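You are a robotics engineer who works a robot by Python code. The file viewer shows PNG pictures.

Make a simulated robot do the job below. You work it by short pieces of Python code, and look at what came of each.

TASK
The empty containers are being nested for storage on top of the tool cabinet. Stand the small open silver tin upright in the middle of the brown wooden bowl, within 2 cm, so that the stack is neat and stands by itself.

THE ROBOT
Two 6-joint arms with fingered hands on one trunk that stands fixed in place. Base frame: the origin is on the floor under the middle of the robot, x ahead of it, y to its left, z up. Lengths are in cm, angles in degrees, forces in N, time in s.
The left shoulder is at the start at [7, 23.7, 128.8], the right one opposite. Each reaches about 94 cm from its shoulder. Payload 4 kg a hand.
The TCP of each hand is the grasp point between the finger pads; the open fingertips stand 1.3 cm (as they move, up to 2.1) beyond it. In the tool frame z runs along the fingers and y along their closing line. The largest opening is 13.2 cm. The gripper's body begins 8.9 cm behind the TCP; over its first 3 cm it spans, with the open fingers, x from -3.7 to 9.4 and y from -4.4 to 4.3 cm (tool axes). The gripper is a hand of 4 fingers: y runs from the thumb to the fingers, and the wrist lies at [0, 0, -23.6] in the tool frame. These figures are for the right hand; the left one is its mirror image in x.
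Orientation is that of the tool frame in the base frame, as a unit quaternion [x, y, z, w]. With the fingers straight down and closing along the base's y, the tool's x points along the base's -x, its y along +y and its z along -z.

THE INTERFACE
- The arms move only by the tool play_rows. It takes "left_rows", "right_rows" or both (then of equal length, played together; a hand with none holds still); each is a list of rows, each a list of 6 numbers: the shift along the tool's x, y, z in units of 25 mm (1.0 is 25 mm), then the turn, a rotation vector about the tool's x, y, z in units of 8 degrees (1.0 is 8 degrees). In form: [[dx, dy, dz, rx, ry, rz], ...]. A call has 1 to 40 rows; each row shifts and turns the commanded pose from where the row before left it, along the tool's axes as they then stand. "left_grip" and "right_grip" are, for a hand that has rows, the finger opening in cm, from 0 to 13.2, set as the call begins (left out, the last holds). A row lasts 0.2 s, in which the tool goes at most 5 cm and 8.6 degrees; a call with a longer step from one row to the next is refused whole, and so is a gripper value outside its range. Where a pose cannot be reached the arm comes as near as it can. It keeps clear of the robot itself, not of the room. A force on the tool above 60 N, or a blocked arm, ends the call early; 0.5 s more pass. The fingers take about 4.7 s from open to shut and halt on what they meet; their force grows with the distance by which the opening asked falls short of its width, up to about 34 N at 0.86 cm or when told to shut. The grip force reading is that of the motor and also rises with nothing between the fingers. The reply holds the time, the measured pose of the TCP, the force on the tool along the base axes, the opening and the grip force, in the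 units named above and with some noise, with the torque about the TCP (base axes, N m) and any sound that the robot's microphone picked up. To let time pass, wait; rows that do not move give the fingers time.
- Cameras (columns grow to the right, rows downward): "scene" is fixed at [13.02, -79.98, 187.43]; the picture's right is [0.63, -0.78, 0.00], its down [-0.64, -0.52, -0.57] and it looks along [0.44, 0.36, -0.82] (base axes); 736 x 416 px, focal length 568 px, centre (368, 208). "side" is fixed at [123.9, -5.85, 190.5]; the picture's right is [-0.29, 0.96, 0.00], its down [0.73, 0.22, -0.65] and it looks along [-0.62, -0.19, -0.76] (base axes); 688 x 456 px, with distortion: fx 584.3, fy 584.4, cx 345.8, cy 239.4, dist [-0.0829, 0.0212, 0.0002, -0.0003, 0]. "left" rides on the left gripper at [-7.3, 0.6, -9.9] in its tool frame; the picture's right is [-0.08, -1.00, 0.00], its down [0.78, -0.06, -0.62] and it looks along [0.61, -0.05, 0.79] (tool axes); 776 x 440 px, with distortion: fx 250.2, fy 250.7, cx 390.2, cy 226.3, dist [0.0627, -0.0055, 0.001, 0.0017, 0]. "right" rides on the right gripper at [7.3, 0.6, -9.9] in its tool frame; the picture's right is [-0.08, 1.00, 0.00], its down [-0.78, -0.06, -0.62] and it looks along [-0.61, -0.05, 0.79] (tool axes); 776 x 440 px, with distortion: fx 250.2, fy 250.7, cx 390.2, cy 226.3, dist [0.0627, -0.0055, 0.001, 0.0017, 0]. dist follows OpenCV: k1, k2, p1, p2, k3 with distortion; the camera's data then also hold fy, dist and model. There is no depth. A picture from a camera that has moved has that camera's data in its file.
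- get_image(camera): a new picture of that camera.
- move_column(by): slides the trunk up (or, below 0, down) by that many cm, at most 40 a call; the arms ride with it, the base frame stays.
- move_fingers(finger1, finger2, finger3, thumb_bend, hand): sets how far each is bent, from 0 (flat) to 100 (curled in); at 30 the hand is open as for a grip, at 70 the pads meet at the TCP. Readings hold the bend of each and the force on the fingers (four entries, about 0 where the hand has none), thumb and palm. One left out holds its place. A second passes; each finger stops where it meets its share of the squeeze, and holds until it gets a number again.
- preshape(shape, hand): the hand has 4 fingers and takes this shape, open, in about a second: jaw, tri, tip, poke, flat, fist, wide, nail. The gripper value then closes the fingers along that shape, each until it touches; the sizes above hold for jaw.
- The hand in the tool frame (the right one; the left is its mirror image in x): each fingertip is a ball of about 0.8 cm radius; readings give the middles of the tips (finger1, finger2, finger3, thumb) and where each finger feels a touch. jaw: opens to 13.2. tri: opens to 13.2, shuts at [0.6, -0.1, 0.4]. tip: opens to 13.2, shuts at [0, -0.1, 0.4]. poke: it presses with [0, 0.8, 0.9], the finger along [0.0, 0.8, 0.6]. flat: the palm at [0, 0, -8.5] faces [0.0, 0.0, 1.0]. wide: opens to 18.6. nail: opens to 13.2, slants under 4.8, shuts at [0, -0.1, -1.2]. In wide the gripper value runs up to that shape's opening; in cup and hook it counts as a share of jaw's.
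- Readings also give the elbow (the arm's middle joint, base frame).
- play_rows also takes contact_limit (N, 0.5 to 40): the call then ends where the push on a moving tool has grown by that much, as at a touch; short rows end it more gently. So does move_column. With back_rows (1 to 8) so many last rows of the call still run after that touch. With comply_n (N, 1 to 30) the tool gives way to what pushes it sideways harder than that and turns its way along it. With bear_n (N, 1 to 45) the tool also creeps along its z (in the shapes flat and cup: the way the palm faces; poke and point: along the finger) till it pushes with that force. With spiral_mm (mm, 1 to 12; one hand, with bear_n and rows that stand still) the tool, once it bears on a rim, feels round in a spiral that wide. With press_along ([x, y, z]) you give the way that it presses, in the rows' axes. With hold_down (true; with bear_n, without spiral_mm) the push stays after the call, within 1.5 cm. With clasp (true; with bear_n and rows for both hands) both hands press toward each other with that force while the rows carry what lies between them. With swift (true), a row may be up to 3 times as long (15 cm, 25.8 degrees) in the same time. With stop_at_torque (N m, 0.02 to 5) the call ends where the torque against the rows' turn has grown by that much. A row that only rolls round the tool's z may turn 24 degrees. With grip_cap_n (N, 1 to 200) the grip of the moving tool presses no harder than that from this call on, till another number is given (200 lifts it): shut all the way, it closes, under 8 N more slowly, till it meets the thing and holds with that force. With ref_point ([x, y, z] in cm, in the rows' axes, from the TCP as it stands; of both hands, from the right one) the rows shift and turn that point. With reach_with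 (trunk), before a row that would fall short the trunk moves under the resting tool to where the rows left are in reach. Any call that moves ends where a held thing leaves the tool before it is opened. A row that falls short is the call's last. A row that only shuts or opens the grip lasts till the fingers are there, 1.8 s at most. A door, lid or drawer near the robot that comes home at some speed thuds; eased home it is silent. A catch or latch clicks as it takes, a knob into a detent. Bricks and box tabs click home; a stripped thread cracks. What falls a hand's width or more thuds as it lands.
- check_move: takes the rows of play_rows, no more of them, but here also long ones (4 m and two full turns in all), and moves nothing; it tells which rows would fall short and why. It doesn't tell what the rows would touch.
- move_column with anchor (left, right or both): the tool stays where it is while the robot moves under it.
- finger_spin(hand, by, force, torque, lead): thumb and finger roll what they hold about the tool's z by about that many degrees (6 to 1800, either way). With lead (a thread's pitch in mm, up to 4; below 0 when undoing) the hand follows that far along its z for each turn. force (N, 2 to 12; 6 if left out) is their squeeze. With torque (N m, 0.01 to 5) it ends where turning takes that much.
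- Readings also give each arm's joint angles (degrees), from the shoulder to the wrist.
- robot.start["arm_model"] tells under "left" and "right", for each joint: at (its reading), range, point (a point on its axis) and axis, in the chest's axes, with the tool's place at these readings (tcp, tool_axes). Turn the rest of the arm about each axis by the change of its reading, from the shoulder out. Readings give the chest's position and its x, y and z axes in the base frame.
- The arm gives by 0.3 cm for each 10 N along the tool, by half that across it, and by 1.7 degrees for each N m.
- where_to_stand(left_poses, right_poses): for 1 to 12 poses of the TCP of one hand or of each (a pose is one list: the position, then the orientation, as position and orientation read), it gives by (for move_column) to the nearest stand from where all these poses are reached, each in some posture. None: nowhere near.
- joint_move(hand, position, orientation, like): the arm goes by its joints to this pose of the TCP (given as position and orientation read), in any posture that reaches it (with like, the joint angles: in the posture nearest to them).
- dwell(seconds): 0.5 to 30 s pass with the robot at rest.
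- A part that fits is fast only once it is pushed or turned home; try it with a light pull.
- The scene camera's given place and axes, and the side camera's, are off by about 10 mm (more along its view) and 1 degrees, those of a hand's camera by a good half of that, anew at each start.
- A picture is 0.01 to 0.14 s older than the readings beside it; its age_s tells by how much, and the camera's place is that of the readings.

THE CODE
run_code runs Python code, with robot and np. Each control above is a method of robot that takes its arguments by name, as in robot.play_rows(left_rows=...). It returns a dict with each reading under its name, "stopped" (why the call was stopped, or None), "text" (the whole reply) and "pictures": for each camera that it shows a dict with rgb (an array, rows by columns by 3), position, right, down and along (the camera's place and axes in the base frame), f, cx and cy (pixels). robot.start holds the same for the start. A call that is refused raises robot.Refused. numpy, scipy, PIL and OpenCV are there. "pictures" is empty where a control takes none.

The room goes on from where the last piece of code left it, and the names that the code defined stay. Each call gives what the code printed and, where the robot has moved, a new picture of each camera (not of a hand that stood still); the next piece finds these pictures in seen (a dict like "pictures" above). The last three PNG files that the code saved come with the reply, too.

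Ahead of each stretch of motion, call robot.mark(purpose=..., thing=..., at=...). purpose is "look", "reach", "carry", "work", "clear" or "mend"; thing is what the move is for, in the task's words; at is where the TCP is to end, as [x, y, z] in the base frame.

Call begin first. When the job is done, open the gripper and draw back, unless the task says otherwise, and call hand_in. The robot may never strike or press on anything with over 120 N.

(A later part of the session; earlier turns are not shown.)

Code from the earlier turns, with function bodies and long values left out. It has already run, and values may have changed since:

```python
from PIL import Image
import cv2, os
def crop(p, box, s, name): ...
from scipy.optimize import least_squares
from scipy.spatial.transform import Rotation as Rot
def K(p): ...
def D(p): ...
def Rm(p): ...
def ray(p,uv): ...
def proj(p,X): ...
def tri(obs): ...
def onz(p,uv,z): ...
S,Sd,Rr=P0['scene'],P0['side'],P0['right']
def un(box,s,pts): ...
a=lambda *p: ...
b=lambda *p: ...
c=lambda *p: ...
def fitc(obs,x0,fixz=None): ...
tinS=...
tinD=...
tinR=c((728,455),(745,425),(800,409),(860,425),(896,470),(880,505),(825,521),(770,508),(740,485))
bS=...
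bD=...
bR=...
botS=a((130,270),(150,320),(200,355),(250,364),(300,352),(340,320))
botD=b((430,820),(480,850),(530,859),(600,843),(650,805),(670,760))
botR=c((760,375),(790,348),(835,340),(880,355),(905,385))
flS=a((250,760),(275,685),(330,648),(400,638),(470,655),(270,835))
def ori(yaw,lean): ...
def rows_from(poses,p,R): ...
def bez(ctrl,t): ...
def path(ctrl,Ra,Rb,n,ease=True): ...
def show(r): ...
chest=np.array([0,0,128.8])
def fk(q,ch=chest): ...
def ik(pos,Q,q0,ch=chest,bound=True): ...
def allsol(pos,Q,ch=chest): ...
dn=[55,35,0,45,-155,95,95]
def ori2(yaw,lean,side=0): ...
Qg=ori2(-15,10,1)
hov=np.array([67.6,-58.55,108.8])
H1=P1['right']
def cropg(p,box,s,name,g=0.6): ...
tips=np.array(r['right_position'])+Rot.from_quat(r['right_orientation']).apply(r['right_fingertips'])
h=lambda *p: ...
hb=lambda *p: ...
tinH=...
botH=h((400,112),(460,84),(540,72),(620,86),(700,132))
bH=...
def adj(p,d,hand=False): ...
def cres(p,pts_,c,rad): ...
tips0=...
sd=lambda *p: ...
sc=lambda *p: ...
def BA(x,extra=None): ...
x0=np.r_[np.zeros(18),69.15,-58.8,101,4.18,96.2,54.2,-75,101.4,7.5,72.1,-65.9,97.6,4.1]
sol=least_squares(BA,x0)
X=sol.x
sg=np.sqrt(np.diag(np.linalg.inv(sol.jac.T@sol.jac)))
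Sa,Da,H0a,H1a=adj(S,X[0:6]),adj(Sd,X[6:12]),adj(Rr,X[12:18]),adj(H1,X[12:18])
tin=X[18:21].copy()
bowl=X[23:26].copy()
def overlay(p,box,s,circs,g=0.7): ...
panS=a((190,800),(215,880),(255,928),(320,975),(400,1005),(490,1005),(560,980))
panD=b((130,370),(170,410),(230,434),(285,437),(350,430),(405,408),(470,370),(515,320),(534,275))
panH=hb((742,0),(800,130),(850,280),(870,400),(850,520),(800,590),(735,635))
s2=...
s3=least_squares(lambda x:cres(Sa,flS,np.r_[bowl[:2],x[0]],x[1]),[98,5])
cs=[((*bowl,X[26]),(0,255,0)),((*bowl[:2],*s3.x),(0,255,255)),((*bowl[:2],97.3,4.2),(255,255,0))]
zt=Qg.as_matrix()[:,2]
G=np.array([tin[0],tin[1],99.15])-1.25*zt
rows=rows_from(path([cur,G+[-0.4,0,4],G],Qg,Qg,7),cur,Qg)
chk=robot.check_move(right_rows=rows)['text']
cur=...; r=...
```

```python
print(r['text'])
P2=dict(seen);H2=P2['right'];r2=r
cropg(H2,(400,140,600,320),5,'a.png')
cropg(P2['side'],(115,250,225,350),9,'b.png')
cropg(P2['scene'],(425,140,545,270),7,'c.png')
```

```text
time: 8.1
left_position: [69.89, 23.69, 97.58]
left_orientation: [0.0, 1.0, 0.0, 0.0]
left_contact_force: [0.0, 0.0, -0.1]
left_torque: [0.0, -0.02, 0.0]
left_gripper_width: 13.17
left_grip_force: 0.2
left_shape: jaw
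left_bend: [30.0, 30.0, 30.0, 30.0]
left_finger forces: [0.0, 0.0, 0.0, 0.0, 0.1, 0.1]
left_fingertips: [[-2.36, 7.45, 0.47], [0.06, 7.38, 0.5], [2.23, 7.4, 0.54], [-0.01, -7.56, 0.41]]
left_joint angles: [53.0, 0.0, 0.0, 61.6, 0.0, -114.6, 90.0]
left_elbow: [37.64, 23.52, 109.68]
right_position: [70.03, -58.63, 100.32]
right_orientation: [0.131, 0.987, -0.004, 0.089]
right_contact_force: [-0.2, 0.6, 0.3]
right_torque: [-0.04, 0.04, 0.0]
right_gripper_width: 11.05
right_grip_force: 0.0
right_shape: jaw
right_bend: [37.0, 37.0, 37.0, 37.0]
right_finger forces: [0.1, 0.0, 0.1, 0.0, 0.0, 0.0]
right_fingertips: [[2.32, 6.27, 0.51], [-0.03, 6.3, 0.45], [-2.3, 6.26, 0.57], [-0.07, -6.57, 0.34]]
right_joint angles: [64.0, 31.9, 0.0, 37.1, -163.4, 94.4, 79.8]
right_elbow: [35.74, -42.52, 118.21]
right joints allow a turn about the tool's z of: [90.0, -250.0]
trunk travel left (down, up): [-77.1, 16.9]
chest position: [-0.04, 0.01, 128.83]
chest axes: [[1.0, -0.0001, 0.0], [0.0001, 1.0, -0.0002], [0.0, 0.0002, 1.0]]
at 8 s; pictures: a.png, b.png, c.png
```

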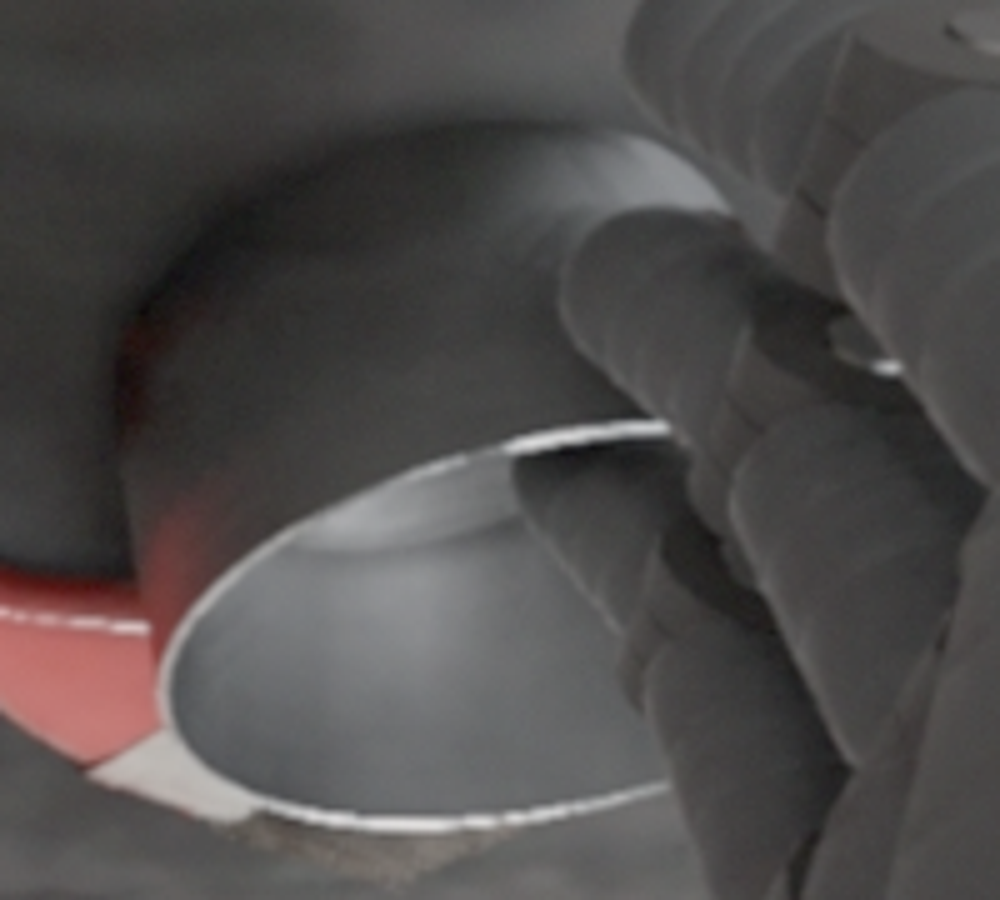

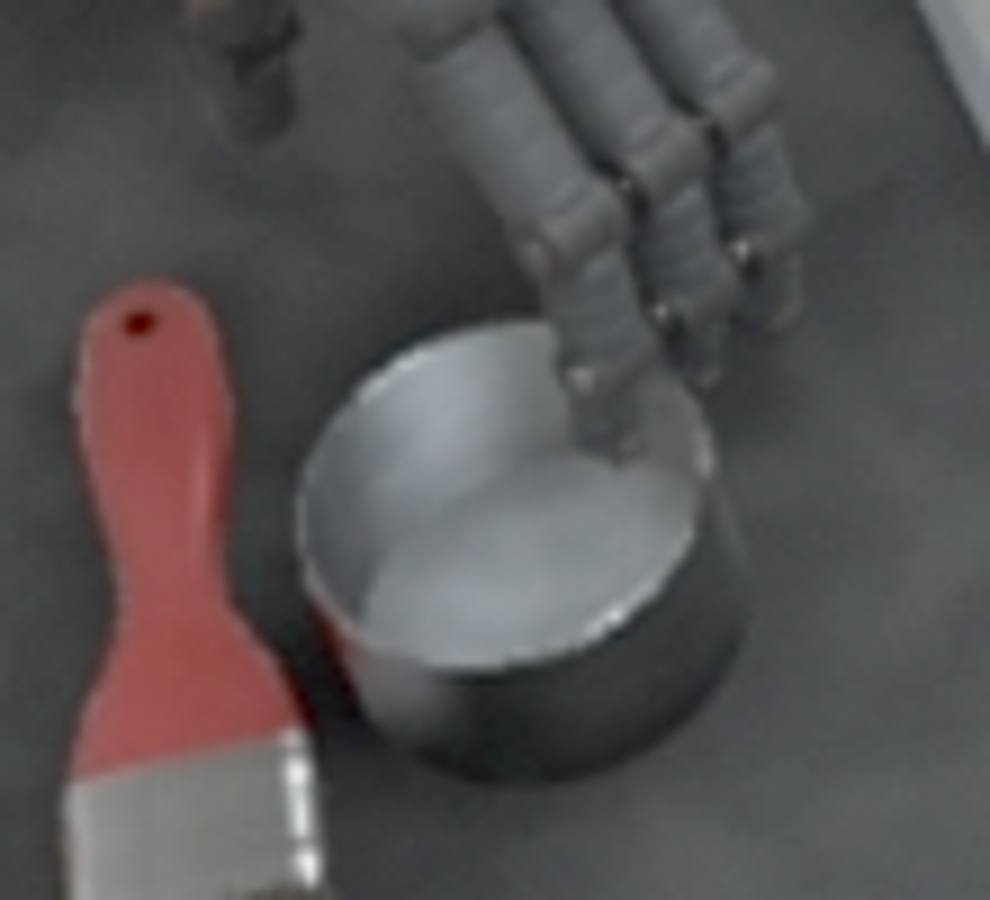

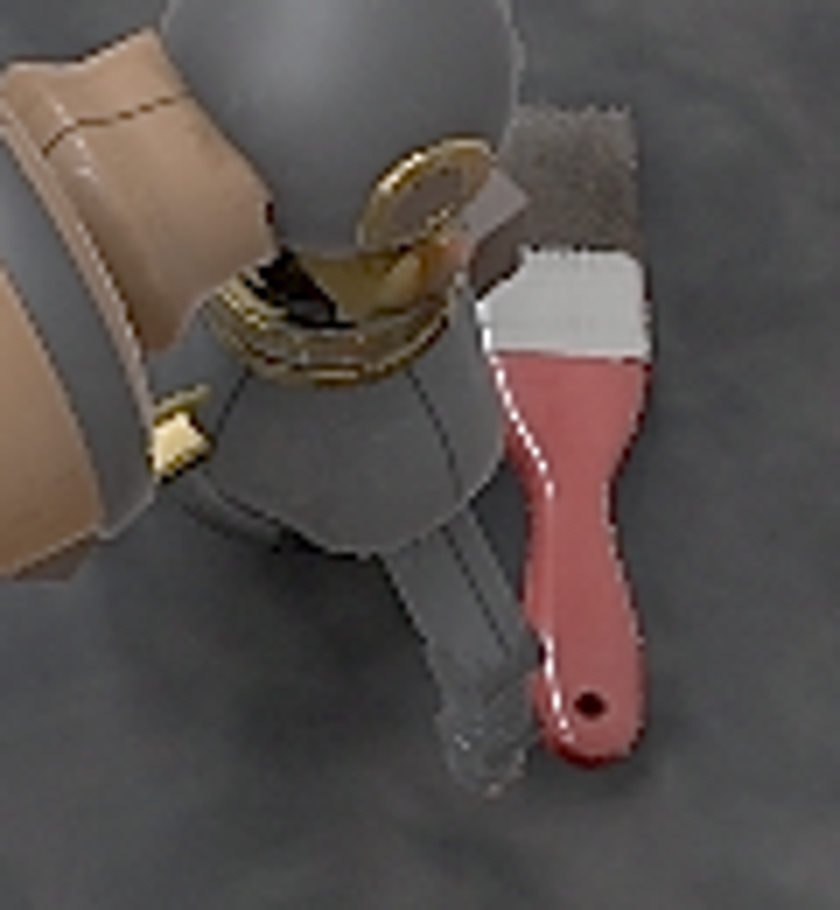

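```python
H2a=adj(H2,X[12:18])
t2H=un((400,140),5,[(660,421),(580,426),(500,442),(400,474),(300,520),(210,585),(165,660),(160,715),(200,775),(280,815),(420,833),(560,820),(660,797)])
t2D=un((115,250),9,[(298,530),(320,445),(380,368),(460,330),(540,321),(705,420),(712,470),(685,545),(615,622),(530,663),(440,672),(360,645),(315,595)])
s4=least_squares(lambda x:np.r_[cres(H2a,t2H,x,4.23)/1.5,cres(Da,t2D,x,4.23)/0.7],[77,-53,101]);print(s4.x.round(2),np.std(s4.fun))
for p_,q_ in [(H2a,t2H),(Da,t2D)]:
    s5=least_squares(lambda x:cres(p_,q_,np.r_[x[:2],101.05],x[2]),[77,-53,4.2]);print(s5.x.round(2),np.std(s5.fun))
tin2=s4.x.copy()
tp=np.array(r['right_position'])+Rot.from_quat(r['right_orientation']).apply(r['right_fingertips']);print(tp.round(2),np.linalg.norm(tp[:,:2]-tin2[:2],axis=1))
bo=np.array([onz(Da,uv,97.3) for uv in un((115,250),9,[(150,280),(210,305),(233,400),(222,530),(235,610),(280,670),(303,730),(325,880)])+[(155,378)]])
print(np.c_[bo[:,:2],np.linalg.norm(bo[:,:2]-tin2[:2],axis=1),np.degrees(np.arctan2(*(bo[:,:2]-tin2[:2]).T[::-1]))].round(1))
for dz in [0,4,8]:
 for yaw in [-5,-15,-22]:
  for lean in [13,16,19]:
    for side in [1,4]:
        Q=ori2(yaw,lean,side);g=np.r_[tin2[:2],99.15]-0.5*Q.as_matrix()[:,2]
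        q,e=ik(g,Q,dn,chest+[0,0,dz],False);q2,e2=ik(g+[-1,0,4.5],Q,dn,chest+[0,0,dz],False)
        print(dz,yaw,lean,side,q.round(1),round(e,2),q2[3:5].round(1))
```

```text
[ 76.61 -54.18 101.06] 0.4000091814969405
[ 76.66 -54.11   4.31] 0.4498602397468304
[ 76.61 -54.19   4.27] 0.32770007086481856
[[ 69.54 -51.99  99.5 ]
 [ 71.77 -52.57  99.98]
 [ 73.94 -53.2  100.26]
 [ 68.45 -65.    99.9 ]] [ 7.3964089   5.09781169  2.84519856 13.54943406]
[[  72.   -66.4   13.1 -110.5]
 [  72.2  -64.8   11.5 -112.4]
 [  74.3  -63.     9.1 -104.5]
 [  77.4  -61.5    7.4  -84.1]
 [  79.1  -60.2    6.5  -68. ]
 [  80.1  -58.6    5.6  -51.8]
 [  81.2  -57.4    5.6  -34.9]
 [  84.2  -55.2    7.7   -7.7]
 [  89.4  -51.5   13.1   12. ]]
0 -5 13 1 [  78.8   25.4    0.    10.2 -169.8   77.    69.6] 0.74 [  16.6 -170. ]
0 -5 13 4 [  78.7   26.3    0.    10.2 -166.7   77.5   68.9] 1.05 [  10.2 -168.4]
0 -5 16 1 [  75.7   25.9    0.    15.4 -167.4   77.8   69.7] 0.0 [  31.8 -165.1]
0 -5 16 4 [  78.4   26.6    0.    10.2 -165.3   75.9   68.2] 0.26 [  27.5 -162.9]
0 -5 19 1 [  66.7   27.     0.    31.  -162.7   82.2   72.1] 0.0 [  40.  -161.8]
0 -5 19 4 [  69.    27.6    0.    26.6 -160.3   81.1   70.8] 0.0 [  37.  -159.2]
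0 -15 13 1 [  78.9   24.7    0.    10.2 -172.3   76.6   80.6] 0.52 [  22.8 -171.1]
0 -15 13 4 [  78.8   25.6    0.    10.2 -168.9   76.8   79.6] 0.68 [  18.9 -168.6]
0 -15 16 1 [  71.7   25.2    0.    23.1 -169.    80.7   81.8] 0.0 [  34.9 -167.6]
0 -15 16 4 [  73.6   26.1    0.    19.3 -166.3   79.3   80.6] 0.0 [  33.1 -164.5]
0 -15 19 1 [  65.    26.1    0.    34.6 -165.9   82.9   83.6] 0.0 [  42.7 -165.1]
0 -15 19 4 [  65.7   27.     0.    32.9 -162.7   82.4   83. ] 0.0 [  41.3 -161.8]
0 -22 13 1 [  79.    24.1    0.    10.2 -174.1   76.4   88.3] 0.44 [  24.5 -172.5]
0 -22 13 4 [  78.8   25.1    0.    10.2 -170.7   76.5   87.3] 0.48 [  23.6 -169.3]
0 -22 16 1 [  70.8   24.6    0.    24.9 -171.    81.3   89.7] 0.0 [  35.9 -169.7]
0 -22 16 4 [  71.    25.6    0.    24.1 -167.6   80.9   89.1] 0.0 [  35.4 -166.3]
0 -22 19 1 [  64.5   25.3    0.    35.7 -168.6   83.2   91.4] 0.0 [  43.5 -167.8]
0 -22 19 4 [  64.5   26.3    0.    35.3 -165.    82.9   91.1] 0.0 [  43.2 -164.3]
4 -5 13 1 [  75.2   25.2    0.    10.2 -168.3   73.1   69.5] 1.08 [  10.2 -169.9]
4 -5 13 4 [  75.1   26.1    0.    10.2 -165.1   73.7   68.5] 1.39 [  10.2 -166.7]
4 -5 16 1 [  74.9   25.5    0.    10.2 -166.9   71.5   68.8] 0.3 [  29.7 -164.3]
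4 -5 16 4 [  74.8   26.4    0.    10.2 -163.6   72.    67.8] 0.62 [  24.7 -162.1]
4 -5 19 1 [  66.    26.4    0.    25.8 -162.5   76.3   70.9] 0.0 [  38.3 -160.9]
4 -5 19 4 [  69.6   27.     0.    19.  -160.4   74.3   68.8] 0.0 [  35.1 -158.2]
4 -15 13 1 [  75.3   24.5    0.    10.2 -170.9   72.7   80.5] 0.86 [  19.2 -170.5]
4 -15 13 4 [  75.2   25.4    0.    10.2 -167.4   73.    79.4] 1.02 [  10.2 -169. ]
4 -15 16 1 [  75.1   24.6    0.    10.2 -170.1   70.9   80.2] 0.03 [  33.  -166.8]
4 -15 16 4 [  74.9   25.6    0.    10.2 -166.6   71.2   79. ] 0.19 [  31.1 -163.6]
4 -15 19 1 [  63.7   25.6    0.    30.3 -165.6   77.4   83. ] 0.0 [  41.1 -164.3]
4 -15 19 4 [  64.7   26.4    0.    28.1 -162.4   76.8   82. ] 0.0 [  39.7 -161. ]
4 -22 13 1 [  75.4   24.     0.    10.2 -172.8   72.5   88.3] 0.78 [  21.4 -171.8]
4 -22 13 4 [  75.2   24.9    0.    10.2 -169.2   72.6   87.1] 0.82 [  20.2 -168.6]
4 -22 16 1 [  72.    24.1    0.    16.  -171.4   73.6   88.8] 0.0 [  34.2 -168.9]
4 -22 16 4 [  73.3   25.     0.    13.4 -168.3   72.3   87.4] 0.0 [  33.6 -165.4]
4 -22 19 1 [  63.2   24.8    0.    31.6 -168.3   77.8   91. ] 0.0 [  42.  -167.1]
4 -22 19 4 [  63.2   25.8    0.    31.  -164.7   77.5   90.4] 0.0 [  41.6 -163.5]
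8 -5 13 1 [  71.6   24.9    0.    10.2 -166.9   69.    69.3] 1.59 [  10.2 -168.3]
8 -5 13 4 [  71.5   25.8    0.    10.2 -163.5   69.6   68.2] 1.9 [  10.2 -165.1]
8 -5 16 1 [  71.3   25.2    0.    10.2 -165.4   67.3   68.5] 0.82 [  24.6 -164. ]
8 -5 16 4 [  71.1   26.1    0.    10.2 -162.    67.9   67.4] 1.14 [  16.5 -162.3]
8 -5 19 1 [  70.9   25.5    0.    10.2 -163.7   65.5   67.6] 0.07 [  34.8 -160.5]
8 -5 19 4 [  70.7   26.4    0.    10.2 -160.3   66.1   66.5] 0.39 [  31.1 -157.8]
8 -15 13 1 [  71.7   24.2    0.    10.2 -169.5   68.5   80.5] 1.37 [  10.2 -170.9]
8 -15 13 4 [  71.6   25.1    0.    10.2 -165.9   68.8   79.2] 1.53 [  10.2 -167.4]
8 -15 16 1 [  71.4   24.3    0.    10.2 -168.7   66.7   80.1] 0.55 [  28.9 -166.4]
8 -15 16 4 [  71.2   25.3    0.    10.2 -165.    67.    78.8] 0.72 [  26.4 -163.3]
8 -15 19 1 [  65.    24.8    0.    21.4 -166.    69.8   81.4] 0.0 [  37.9 -163.9]
8 -15 19 4 [  67.4   25.6    0.    16.7 -163.    68.1   79.5] 0.0 [  36.3 -160.6]
8 -22 13 1 [  71.8   23.7    0.    10.2 -171.4   68.4   88.4] 1.28 [  10.2 -172.8]
8 -22 13 4 [  71.6   24.6    0.    10.2 -167.8   68.4   87. ] 1.33 [  10.2 -169.2]
8 -22 16 1 [  71.5   23.7    0.    10.2 -171.2   66.5   88.3] 0.46 [  30.2 -168.6]
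8 -22 16 4 [  71.3   24.7    0.    10.2 -167.4   66.6   86.9] 0.51 [  29.5 -165.1]
8 -22 19 1 [  63.9   24.1    0.    23.6 -168.7   70.6   90. ] 0.0 [  39.  -166.7]
8 -22 19 4 [  64.2   25.1    0.    22.7 -165.    70.2   88.9] 0.0 [  38.5 -163. ]
at 8 s; pictures: none, as the robot has not moved
```

```python
Q2=ori2(-5,19,1);z2=Q2.as_matrix()[:,2]
G2=np.r_[tin2[:2],99.45]-0.45*z2+0.1*Q2.as_matrix()[:,1]
hov2=G2+[-0.5,0,4.8]
ctrl=[cur,cur+[-0.3,-0.1,4],cur+[-0.3,-0.1,6.5],hov2+[-3,-2,1.2],hov2]
ps=[];rv=(Qg.inv()*Q2).as_rotvec();n=12
for i in range(1,n+1):
    s=0.5-0.5*np.cos(np.pi*i/n);u=np.clip((s-0.2)/0.8,0,1)
    ps.append((bez(ctrl,s),Qg*Rot.from_rotvec(rv*u)))
q=np.array(r['right_joint angles'])
for p_,Q in ps:
    tp=p_+Q.apply(r['right_fingertips']);q,e=ik(p_,Q,q,chest,False)
    print(p_.round(1),np.linalg.norm(tp[:,:2]-tin2[:2],axis=1).round(1),tp[:,2].round(1),q[3:5].round(1),round(e,2))
rows=rows_from(ps,cur,Qg)
print(robot.check_move(right_rows=rows_from(ps+[(G2,Q2)],cur,Qg))['text'])
```

```text
[ 70.  -58.6 100.7] [ 7.4  5.1  2.9 13.6] [ 99.9 100.3 100.6 100.2] [  36.9 -163.5] 0.0
[ 69.9 -58.7 101.4] [ 7.5  5.2  2.9 13.6] [100.6 101.1 101.4 101. ] [  37.5 -163.6] 0.0
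[ 69.9 -58.7 102.5] [ 7.5  5.2  3.  13.6] [101.7 102.2 102.5 102.1] [  38.1 -163.8] 0.0
[ 70.  -58.6 103.7] [ 7.5  5.2  3.  13.5] [102.9 103.4 103.7 103.3] [  39.5 -163.5] 0.0
[ 70.3 -58.3 104.8] [ 7.5  5.2  3.  13. ] [103.9 104.5 104.8 104.3] [  41.8 -162.6] 0.0
[ 70.9 -57.8 105.5] [ 7.2  5.   3.  12.1] [104.6 105.2 105.6 105. ] [  43.  -161.9] 0.0
[ 71.9 -57.  105.7] [ 6.8  4.9  3.2 10.9] [104.8 105.4 105.9 105.3] [  43.  -161.8] 0.0
[ 73.1 -56.1 105.6] [6.6 4.9 3.9 9.5] [104.6 105.3 105.8 105.2] [  42.1 -161.9] 0.0
[ 74.2 -55.3 105.3] [6.5 5.3 4.9 8.2] [104.3 105.  105.6 104.9] [  40.6 -162.2] 0.0
[ 75.2 -54.6 105. ] [6.7 5.8 5.7 7.3] [103.9 104.7 105.3 104.6] [  38.9 -162.6] 0.0
[ 75.8 -54.2 104.8] [6.8 6.2 6.3 6.7] [103.6 104.5 105.1 104.3] [  37.7 -162.8] 0.0
[ 76.  -54.1 104.7] [6.9 6.4 6.5 6.5] [103.5 104.4 105.  104.3] [  37.2 -162.9] 0.0
every row is in reach
right fingertips at the last pose, as now bent (base frame): [[75.0, -47.6, 98.8], [77.2, -47.8, 99.5], [79.3, -48.0, 100.3], [76.0, -60.6, 99.4]]
at 8 s; pictures: scene, side
```

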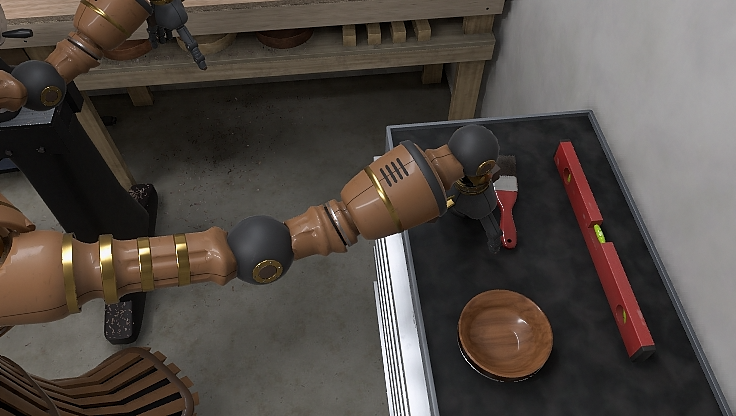

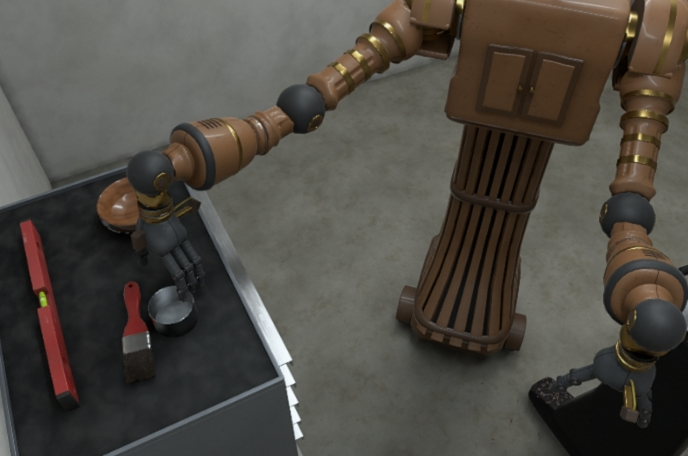

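```python
robot.mark(purpose='mend',thing='small open silver tin',at=hov2.round(2).tolist())
r=robot.play_rows(right_rows=rows);cur=hov2.copy();show(r)
```

```text
stopped None
time 11.2
right_position [75.85, -54.2, 104.54]
right_orientation [0.045, 0.985, 0.003, 0.164]
right_contact_force [-0.6, -0.3, 0.8]
right_torque [-0.05, -0.02, -0.01]
right_gripper_width 11.05
right_grip_force 0.1
right_shape jaw
right_bend [37.0, 37.0, 37.0, 37.0]
right_finger forces [0.0, 0.0, 0.0, 0.1, 0.0, 0.2]
right_fingertips [[2.31, 6.23, 0.64], [-0.03, 6.3, 0.45], [-2.26, 6.33, 0.52], [-0.07, -6.57, 0.34]]
right_joint angles [67.7, 27.8, 0.0, 37.7, -162.7, 89.8, 73.5]
right_elbow [37.6, -40.43, 119.68]
right joints allow a turn about the tool's z of [90.0, -240.0]
chest position [0.01, -0.02, 128.83]
at 11 s; pictures: scene, right, side
```

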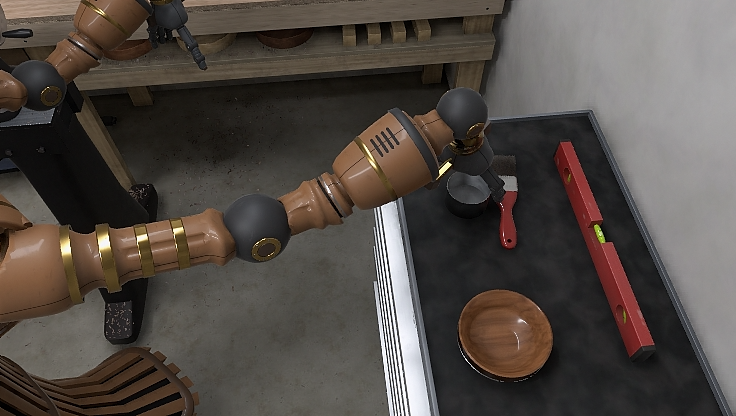

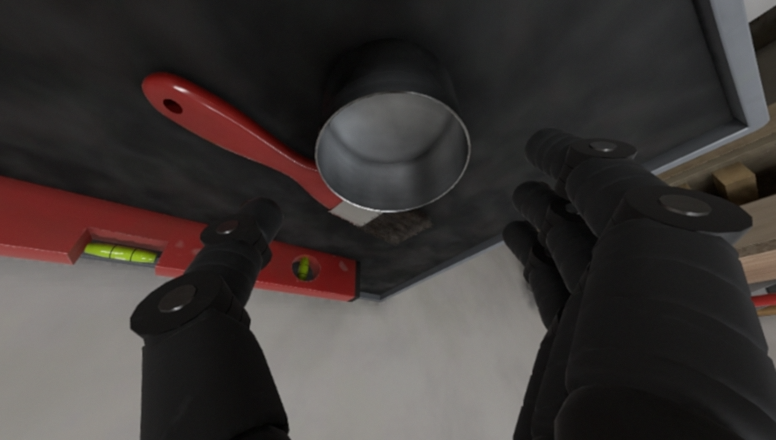

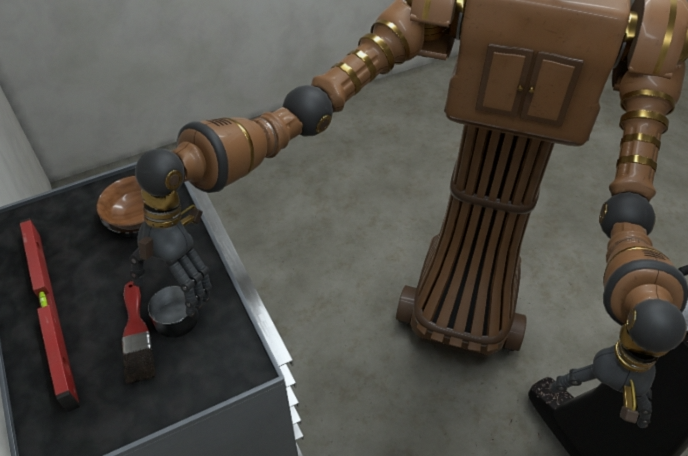

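```python
P3=dict(seen);H3a=adj(P3['right'],X[12:18])
Image.fromarray(overlay(H3a,(290,30,500,230),5,[((*tin2,4.23),(0,255,0)),((*tin2[:2],96.4,4.2),(255,255,0))],0.6)).save('a.png')
Image.fromarray(overlay(adj(P3['scene'],X[0:6]),(430,150,530,240),8,[((*tin2,4.23),(0,255,0)),((*tin2[:2],96.4,4.2),(255,255,0))],0.6)).save('b.png')
print(hov2,G2,(Q2.inv()*Rot.from_quat(r['right_orientation'])).as_rotvec(degrees=True))
```

```text
[ 75.96936295 -54.07826773 104.6771638 ] [ 76.46936295 -54.07826773  99.8771638 ] [-0.16411573  0.14567644  0.09294405]
at 11 s; pictures: a.png, b.png
```

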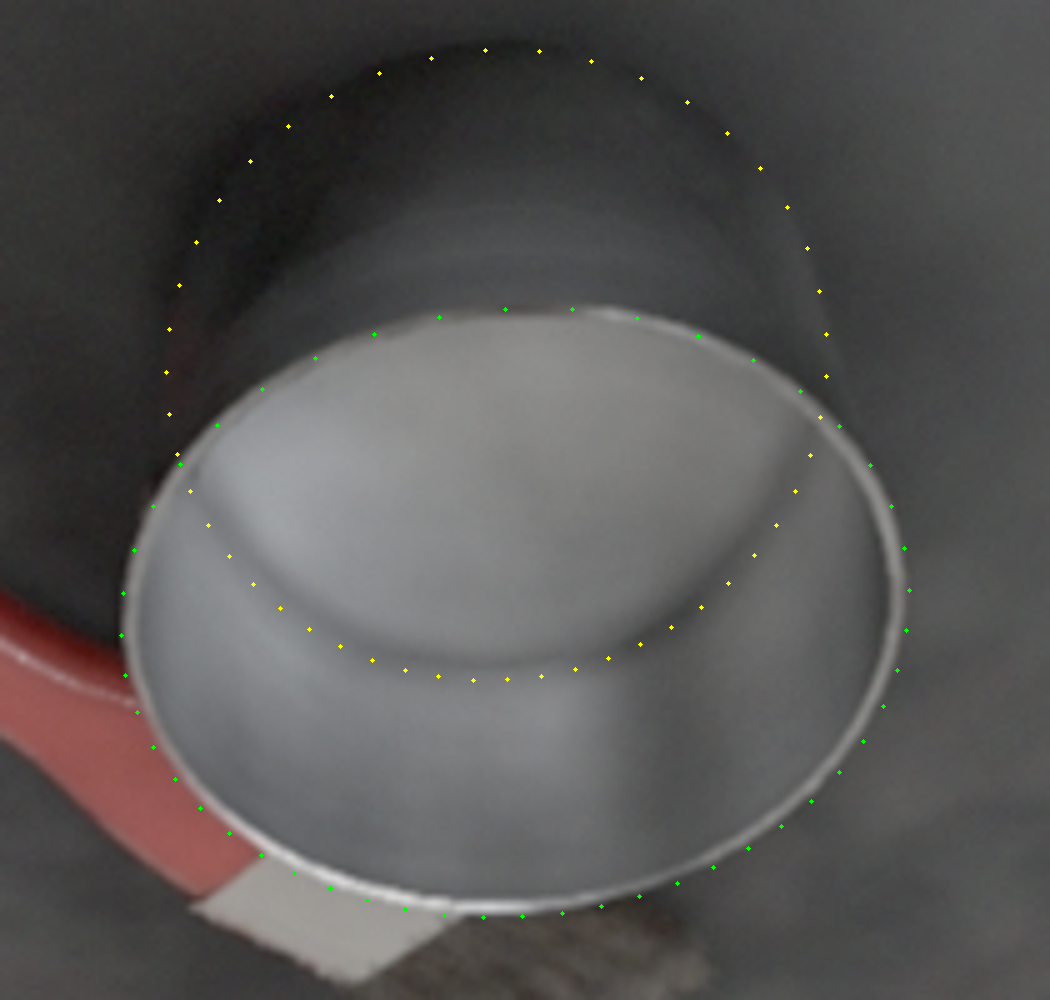

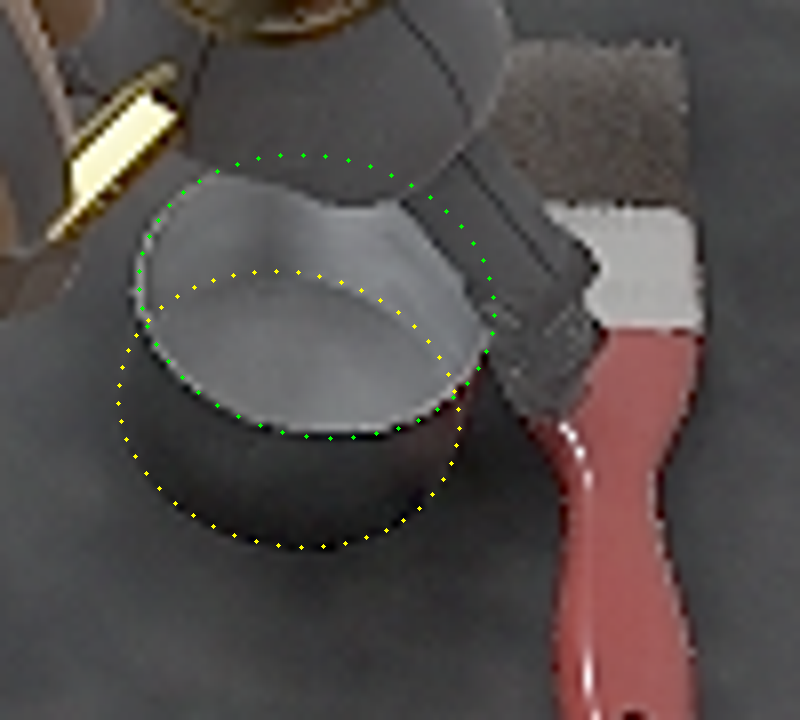

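```python
G2=G2+[0.0,0.03,0.0]
rows=rows_from(path([cur,G2+[0,0,2.4],G2],Q2,Q2,6),cur,Q2)
robot.mark(purpose='reach',thing='small open silver tin',at=G2.round(2).tolist())
r=robot.play_rows(right_rows=rows,right_grip=10.2,contact_limit=5);cur=G2.copy();show(r)
```

```text
stopped None
time 13.6
right_position [76.46, -54.01, 99.98]
right_orientation [0.045, 0.985, 0.003, 0.164]
right_contact_force [1.0, -0.2, -0.2]
right_torque [0.0, -0.02, -0.01]
right_gripper_width 10.03
right_grip_force 0.1
right_shape jaw
right_bend [39.0, 39.0, 39.0, 40.0]
right_finger forces [0.0, 0.0, 0.1, 0.0, 0.0, 0.0]
right_fingertips [[2.37, 5.88, 0.54], [-0.01, 5.85, 0.49], [-2.31, 5.92, 0.57], [-0.04, -6.05, 0.26]]
right_joint angles [66.8, 26.9, 0.0, 31.7, -162.8, 82.9, 72.4]
right_elbow [37.48, -40.02, 119.05]
right joints allow a turn about the tool's z of [100.0, -240.0]
chest position [0.09, -0.09, 128.79]
at 14 s; pictures: scene, right, side
```

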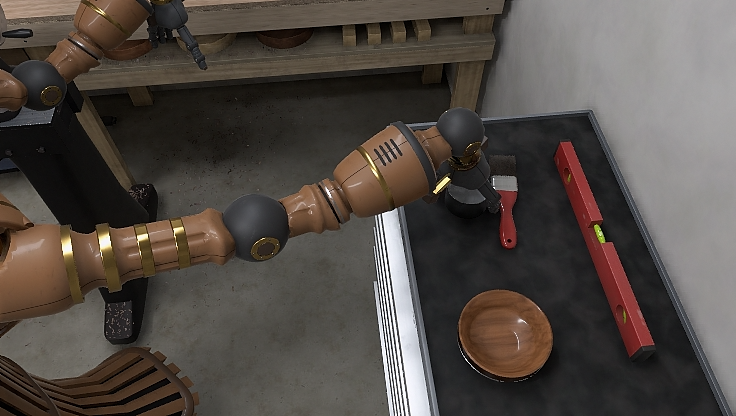

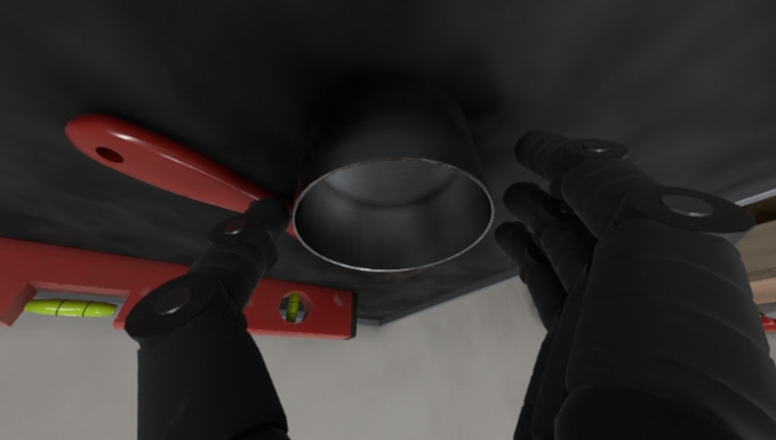

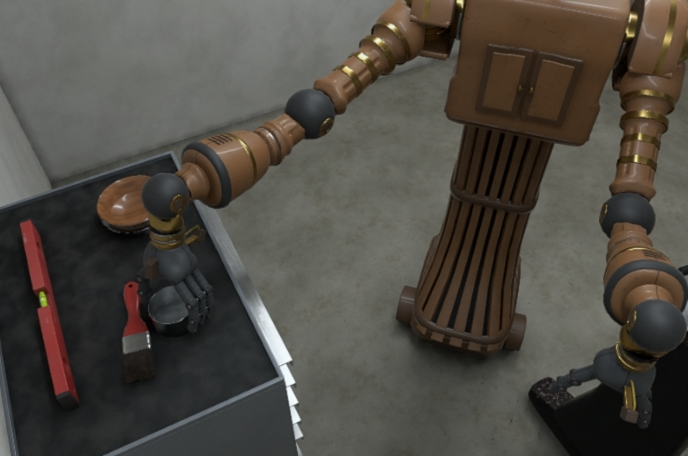

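```python
P4=dict(seen);r4=r
robot.mark(purpose='reach',thing='small open silver tin',at=G2.round(2).tolist())
r=robot.play_rows(right_rows=[[0]*6],right_grip=0,grip_cap_n=9);print(r['text'])
```

```text
time: 15.8
left_position: [69.89, 23.71, 97.56]
left_orientation: [0.0, 1.0, 0.0, 0.0]
left_contact_force: [0.2, 0.5, 0.1]
left_mean force: [-0.05, 0.05, -0.01]
left_torque: [-0.01, -0.01, 0.02]
left_gripper_width: 13.17
left_grip_force: 0.0
left_shape: jaw
left_bend: [30.0, 30.0, 30.0, 30.0]
left_finger forces: [0.0, 0.0, 0.0, 0.0, 0.1, 0.0]
left_fingertips: [[-2.36, 7.45, 0.47], [0.06, 7.38, 0.5], [2.23, 7.4, 0.54], [-0.01, -7.56, 0.41]]
left_joint angles: [53.1, 0.0, 0.0, 61.6, 0.0, -114.7, 90.0]
left_elbow: [37.54, 23.58, 109.89]
right_position: [76.48, -54.0, 99.96]
right_orientation: [0.045, 0.985, 0.003, 0.164]
right_contact_force: [-0.2, 0.2, -0.4]
right_mean force: [0.08, 0.13, 0.41]
right_torque: [0.02, 0.04, 0.01]
right_gripper_width: 7.24
right_grip_force: 8.7
right_shape: jaw
right_bend: [50.0, 48.0, 52.0, 46.0]
right_finger forces: [3.8, 3.5, 3.1, 0.0, 10.1, 0.0]
right_fingertips: [[2.3, 4.02, 0.48], [-0.01, 4.52, 0.46], [-2.32, 3.78, 0.51], [-0.04, -5.08, 0.35]]
right_touch: [[2.21, 3.42, 0.63], [0.21, 3.89, 0.44], [-2.05, 3.29, 0.39], [0.17, -4.5, -0.04]]
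right_joint angles: [67.0, 26.9, 0.0, 31.1, -162.8, 82.7, 72.3]
right_elbow: [37.4, -39.66, 119.09]
right joints allow a turn about the tool's z of: [100.0, -240.0]
trunk travel left (down, up): [-77.1, 16.9]
chest position: [0.05, -0.08, 128.79]
chest axes: [[1.0, 0.0002, -0.0004], [-0.0002, 1.0, 0.0], [0.0004, 0.0, 1.0]]
at 16 s; pictures: scene, right, side
```

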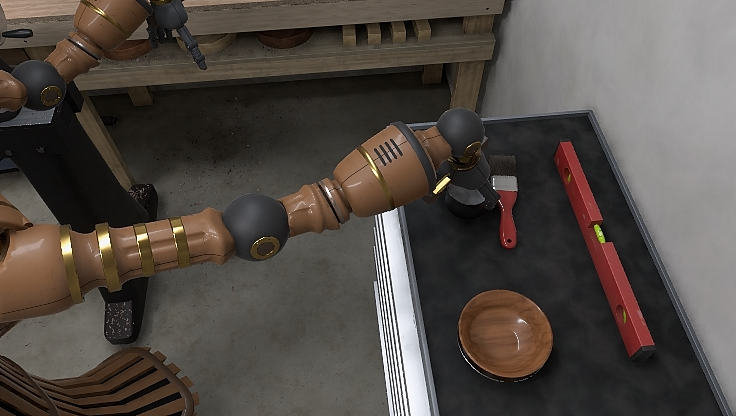

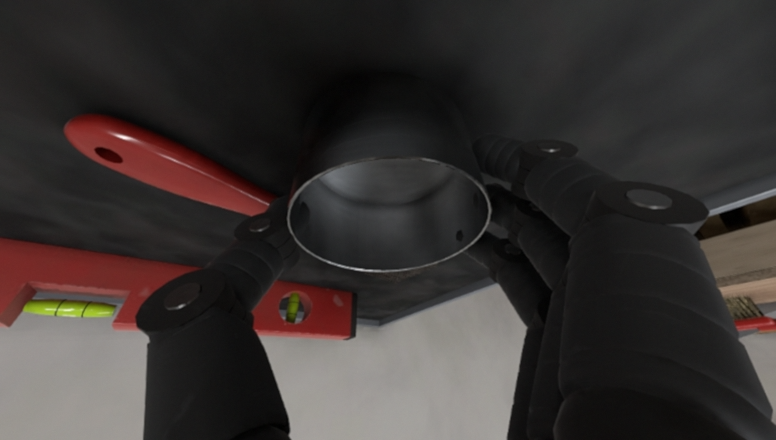

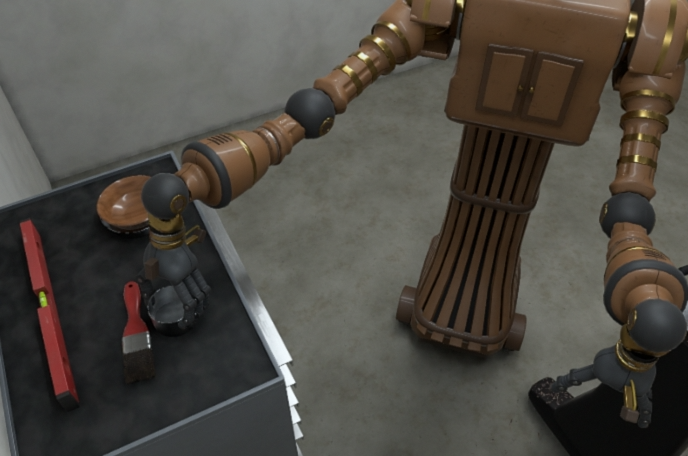

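```python
P5=dict(seen);r5=r
tin_t=Q2.inv().apply(tin2+[-0.05,0,0]-G2);tin_t[1]=-0.22;print(tin_t)
Q3=ori2(-30,19,1)
hov3=np.r_[bowl[:2],107.6]-Q3.apply(tin_t)
ctrl=[cur,cur+[-0.3,0,7],cur+[-2,-1,11],hov3+[3,3,3],hov3]
ps=[];n=20
for i in range(1,n+1):
    s=0.5-0.5*np.cos(np.pi*i/n);u=np.clip((s-0.15)/0.85,0,1);u=u*u*(3-2*u)
    ps.append((bez(ctrl,s),ori2(-5-25*u,19,1)))
q=np.array(r['right_joint angles']);ok=True
for p_,Q in ps:
    q,e=ik(p_,Q,q,chest,False);t_=p_+Q.apply(tin_t);d_=np.linalg.norm(t_[:2]-bowl[:2])
    print(p_.round(1),'bottom',round(t_[2]-4.65,1),'to bowl',round(d_,1),q.round(0))
    if d_<13 and t_[2]-4.65<102.7: ok=False
rows=rows_from(ps,cur,Q2)
chk=robot.check_move(right_rows=rows_from(ps+[(hov3+[0,0,-6],Q3)],cur,Q2))['text'];print(chk,ok)
if ok and 'short' not in chk:
    robot.mark(purpose='carry',thing='small open silver tin',at=(hov3+[0,0,-4.6]).round(2).tolist())
    r=robot.play_rows(right_rows=rows);cur=hov3.copy();show(r)
```

```text
[-0.47931758 -0.22       -1.08700149]
[ 76.5 -54.  100. ] bottom 96.6 to bowl 29.5 [  67.   27.    0.   32. -163.   83.   72.]
[ 76.4 -54.1 100.6] bottom 97.1 to bowl 29.5 [  67.   27.    0.   32. -163.   84.   72.]
[ 76.4 -54.1 101.3] bottom 97.9 to bowl 29.4 [  67.   27.    0.   33. -163.   85.   73.]
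[ 76.2 -54.2 102.4] bottom 98.9 to bowl 29.3 [  67.   27.    0.   35. -163.   86.   73.]
[ 76.  -54.3 103.6] bottom 100.1 to bowl 28.9 [  67.   28.    0.   36. -163.   88.   73.]
[ 75.5 -54.7 104.8] bottom 101.3 to bowl 28.3 [  67.   28.    0.   38. -162.   90.   73.]
[ 74.7 -55.4 106. ] bottom 102.5 to bowl 27.2 [  67.   30.    0.   41. -162.   92.   75.]
[ 73.5 -56.5 107.1] bottom 103.6 to bowl 25.6 [  65.   31.    0.   45. -161.   95.   77.]
[ 71.9 -58.1 107.9] bottom 104.5 to bowl 23.3 [  63.   33.    0.   49. -159.   97.   79.]
[ 69.8 -60.1 108.5] bottom 105.1 to bowl 20.5 [  61.   36.    0.   53. -157.   99.   82.]
[ 67.5 -62.4 108.9] bottom 105.4 to bowl 17.2 [  58.   40.    0.   57. -154.  100.   85.]
[ 65.  -64.9 108.9] bottom 105.4 to bowl 13.6 [  55.   44.    0.   59. -151.  101.   88.]
[ 62.5 -67.4 108.7] bottom 105.3 to bowl 10.1 [  52.   48.    0.   61. -147.  101.   90.]
[ 60.3 -69.6 108.4] bottom 104.9 to bowl 7.0 [  49.   52.    0.   62. -143.  100.   92.]
[ 58.5 -71.4 107.9] bottom 104.5 to bowl 4.4 [  46.   55.    0.   63. -140.   98.   93.]
[ 57.2 -72.8 107.5] bottom 104.0 to bowl 2.5 [  43.   58.    0.   63. -137.   97.   94.]
[ 56.3 -73.7 107. ] bottom 103.6 to bowl 1.2 [  42.   59.    0.   63. -136.   96.   94.]
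[ 55.8 -74.3 106.7] bottom 103.2 to bowl 0.5 [  40.   60.    0.   63. -134.   95.   94.]
[ 55.5 -74.5 106.5] bottom 103.0 to bowl 0.1 [  40.   61.    0.   63. -134.   94.   94.]
[ 55.4 -74.6 106.4] bottom 103.0 to bowl 0.0 [  40.   61.    0.   63. -133.   94.   94.]
every row is in reach
right fingertips at the last pose, as now bent (base frame): [[55.7, -70.1, 99.3], [57.8, -70.8, 100.0], [59.4, -72.5, 100.8], [53.0, -79.1, 100.0]] True
stopped None
time 20.2
right_position [55.6, -74.61, 106.43]
right_orientation [0.256, 0.953, -0.033, 0.16]
right_contact_force [0.1, 0.4, -0.1]
right_torque [0.01, -0.01, 0.04]
right_gripper_width 7.23
right_grip_force 9.2
right_shape jaw
right_bend [50.0, 48.0, 52.0, 46.0]
right_finger forces [3.8, 3.5, 3.3, 0.0, 10.1, 0.0]
right_fingertips [[2.3, 4.02, 0.48], [-0.01, 4.52, 0.46], [-2.32, 3.78, 0.51], [-0.04, -5.08, 0.35]]
right_touch [[2.19, 3.41, 0.59], [0.18, 3.89, 0.44], [-1.87, 3.33, 0.45], [0.22, -4.43, 0.07]]
right_joint angles [39.7, 60.8, 0.0, 62.4, -133.3, 94.3, 93.9]
right_elbow [20.67, -54.92, 117.43]
right joints allow a turn about the tool's z of [70.0, -260.0]
chest position [0.07, -0.09, 128.79]
at 20 s; pictures: scene, right, side
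```

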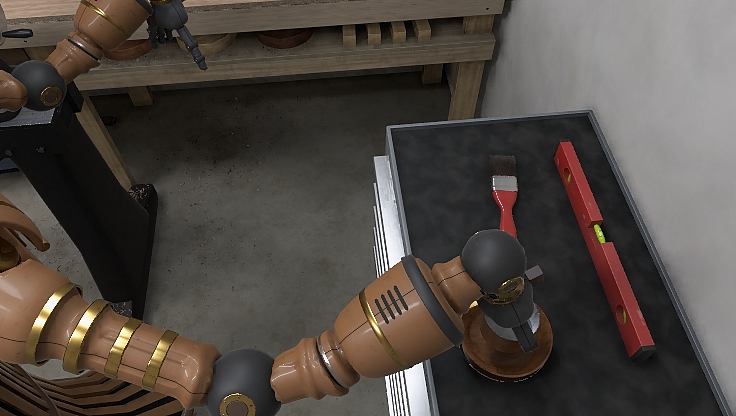

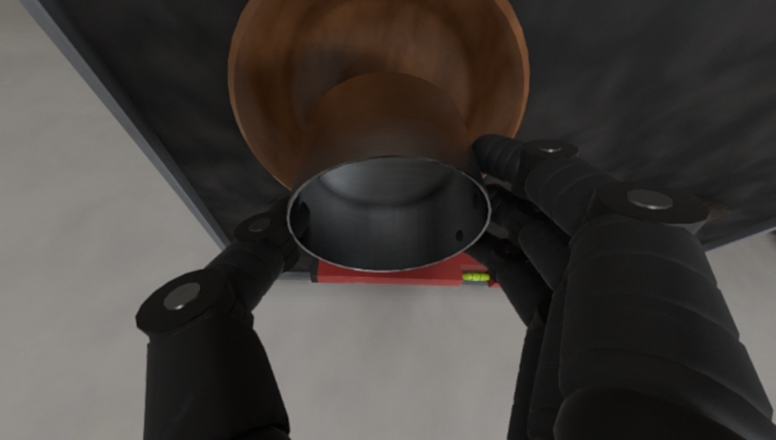

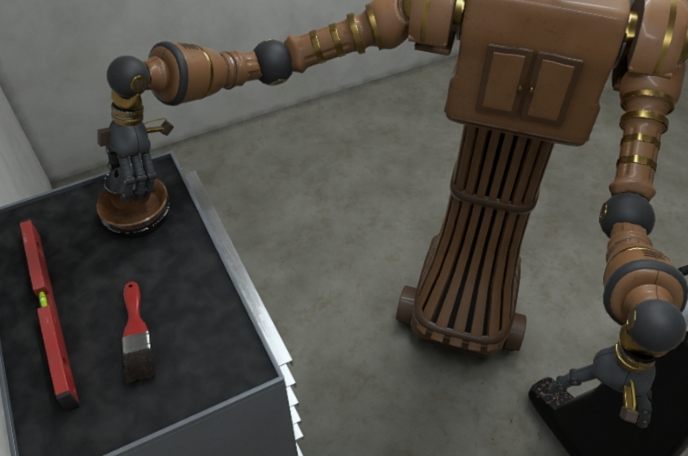

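```python
P6=dict(seen);r6=r;H6a=adj(P6['right'],X[12:18])
tc=np.array(r['right_position'])+Rot.from_quat(r['right_orientation']).apply(tin_t);print(tc,cur)
cs=[((*tc,4.23),(0,255,0)),((*tc[:2],tc[2]-4.65,4.2),(255,255,0)),((*bowl,7.52),(0,255,255))]
Image.fromarray(overlay(H6a,(210,0,550,290),3,cs,0.6)).save('a.png')
Image.fromarray(overlay(adj(P6['side'],X[6:12]),(85,155,185,245),9,cs,0.6)).save('b.png')
Image.fromarray(overlay(adj(P6['scene'],X[0:6]),(450,280,560,390),8,cs,0.6)).save('c.png')
```

```text
[ 55.5693776  -74.87206407 107.60902598] [ 55.42441034 -74.5925737  106.42018919]
at 20 s; pictures: a.png, b.png, c.png
```

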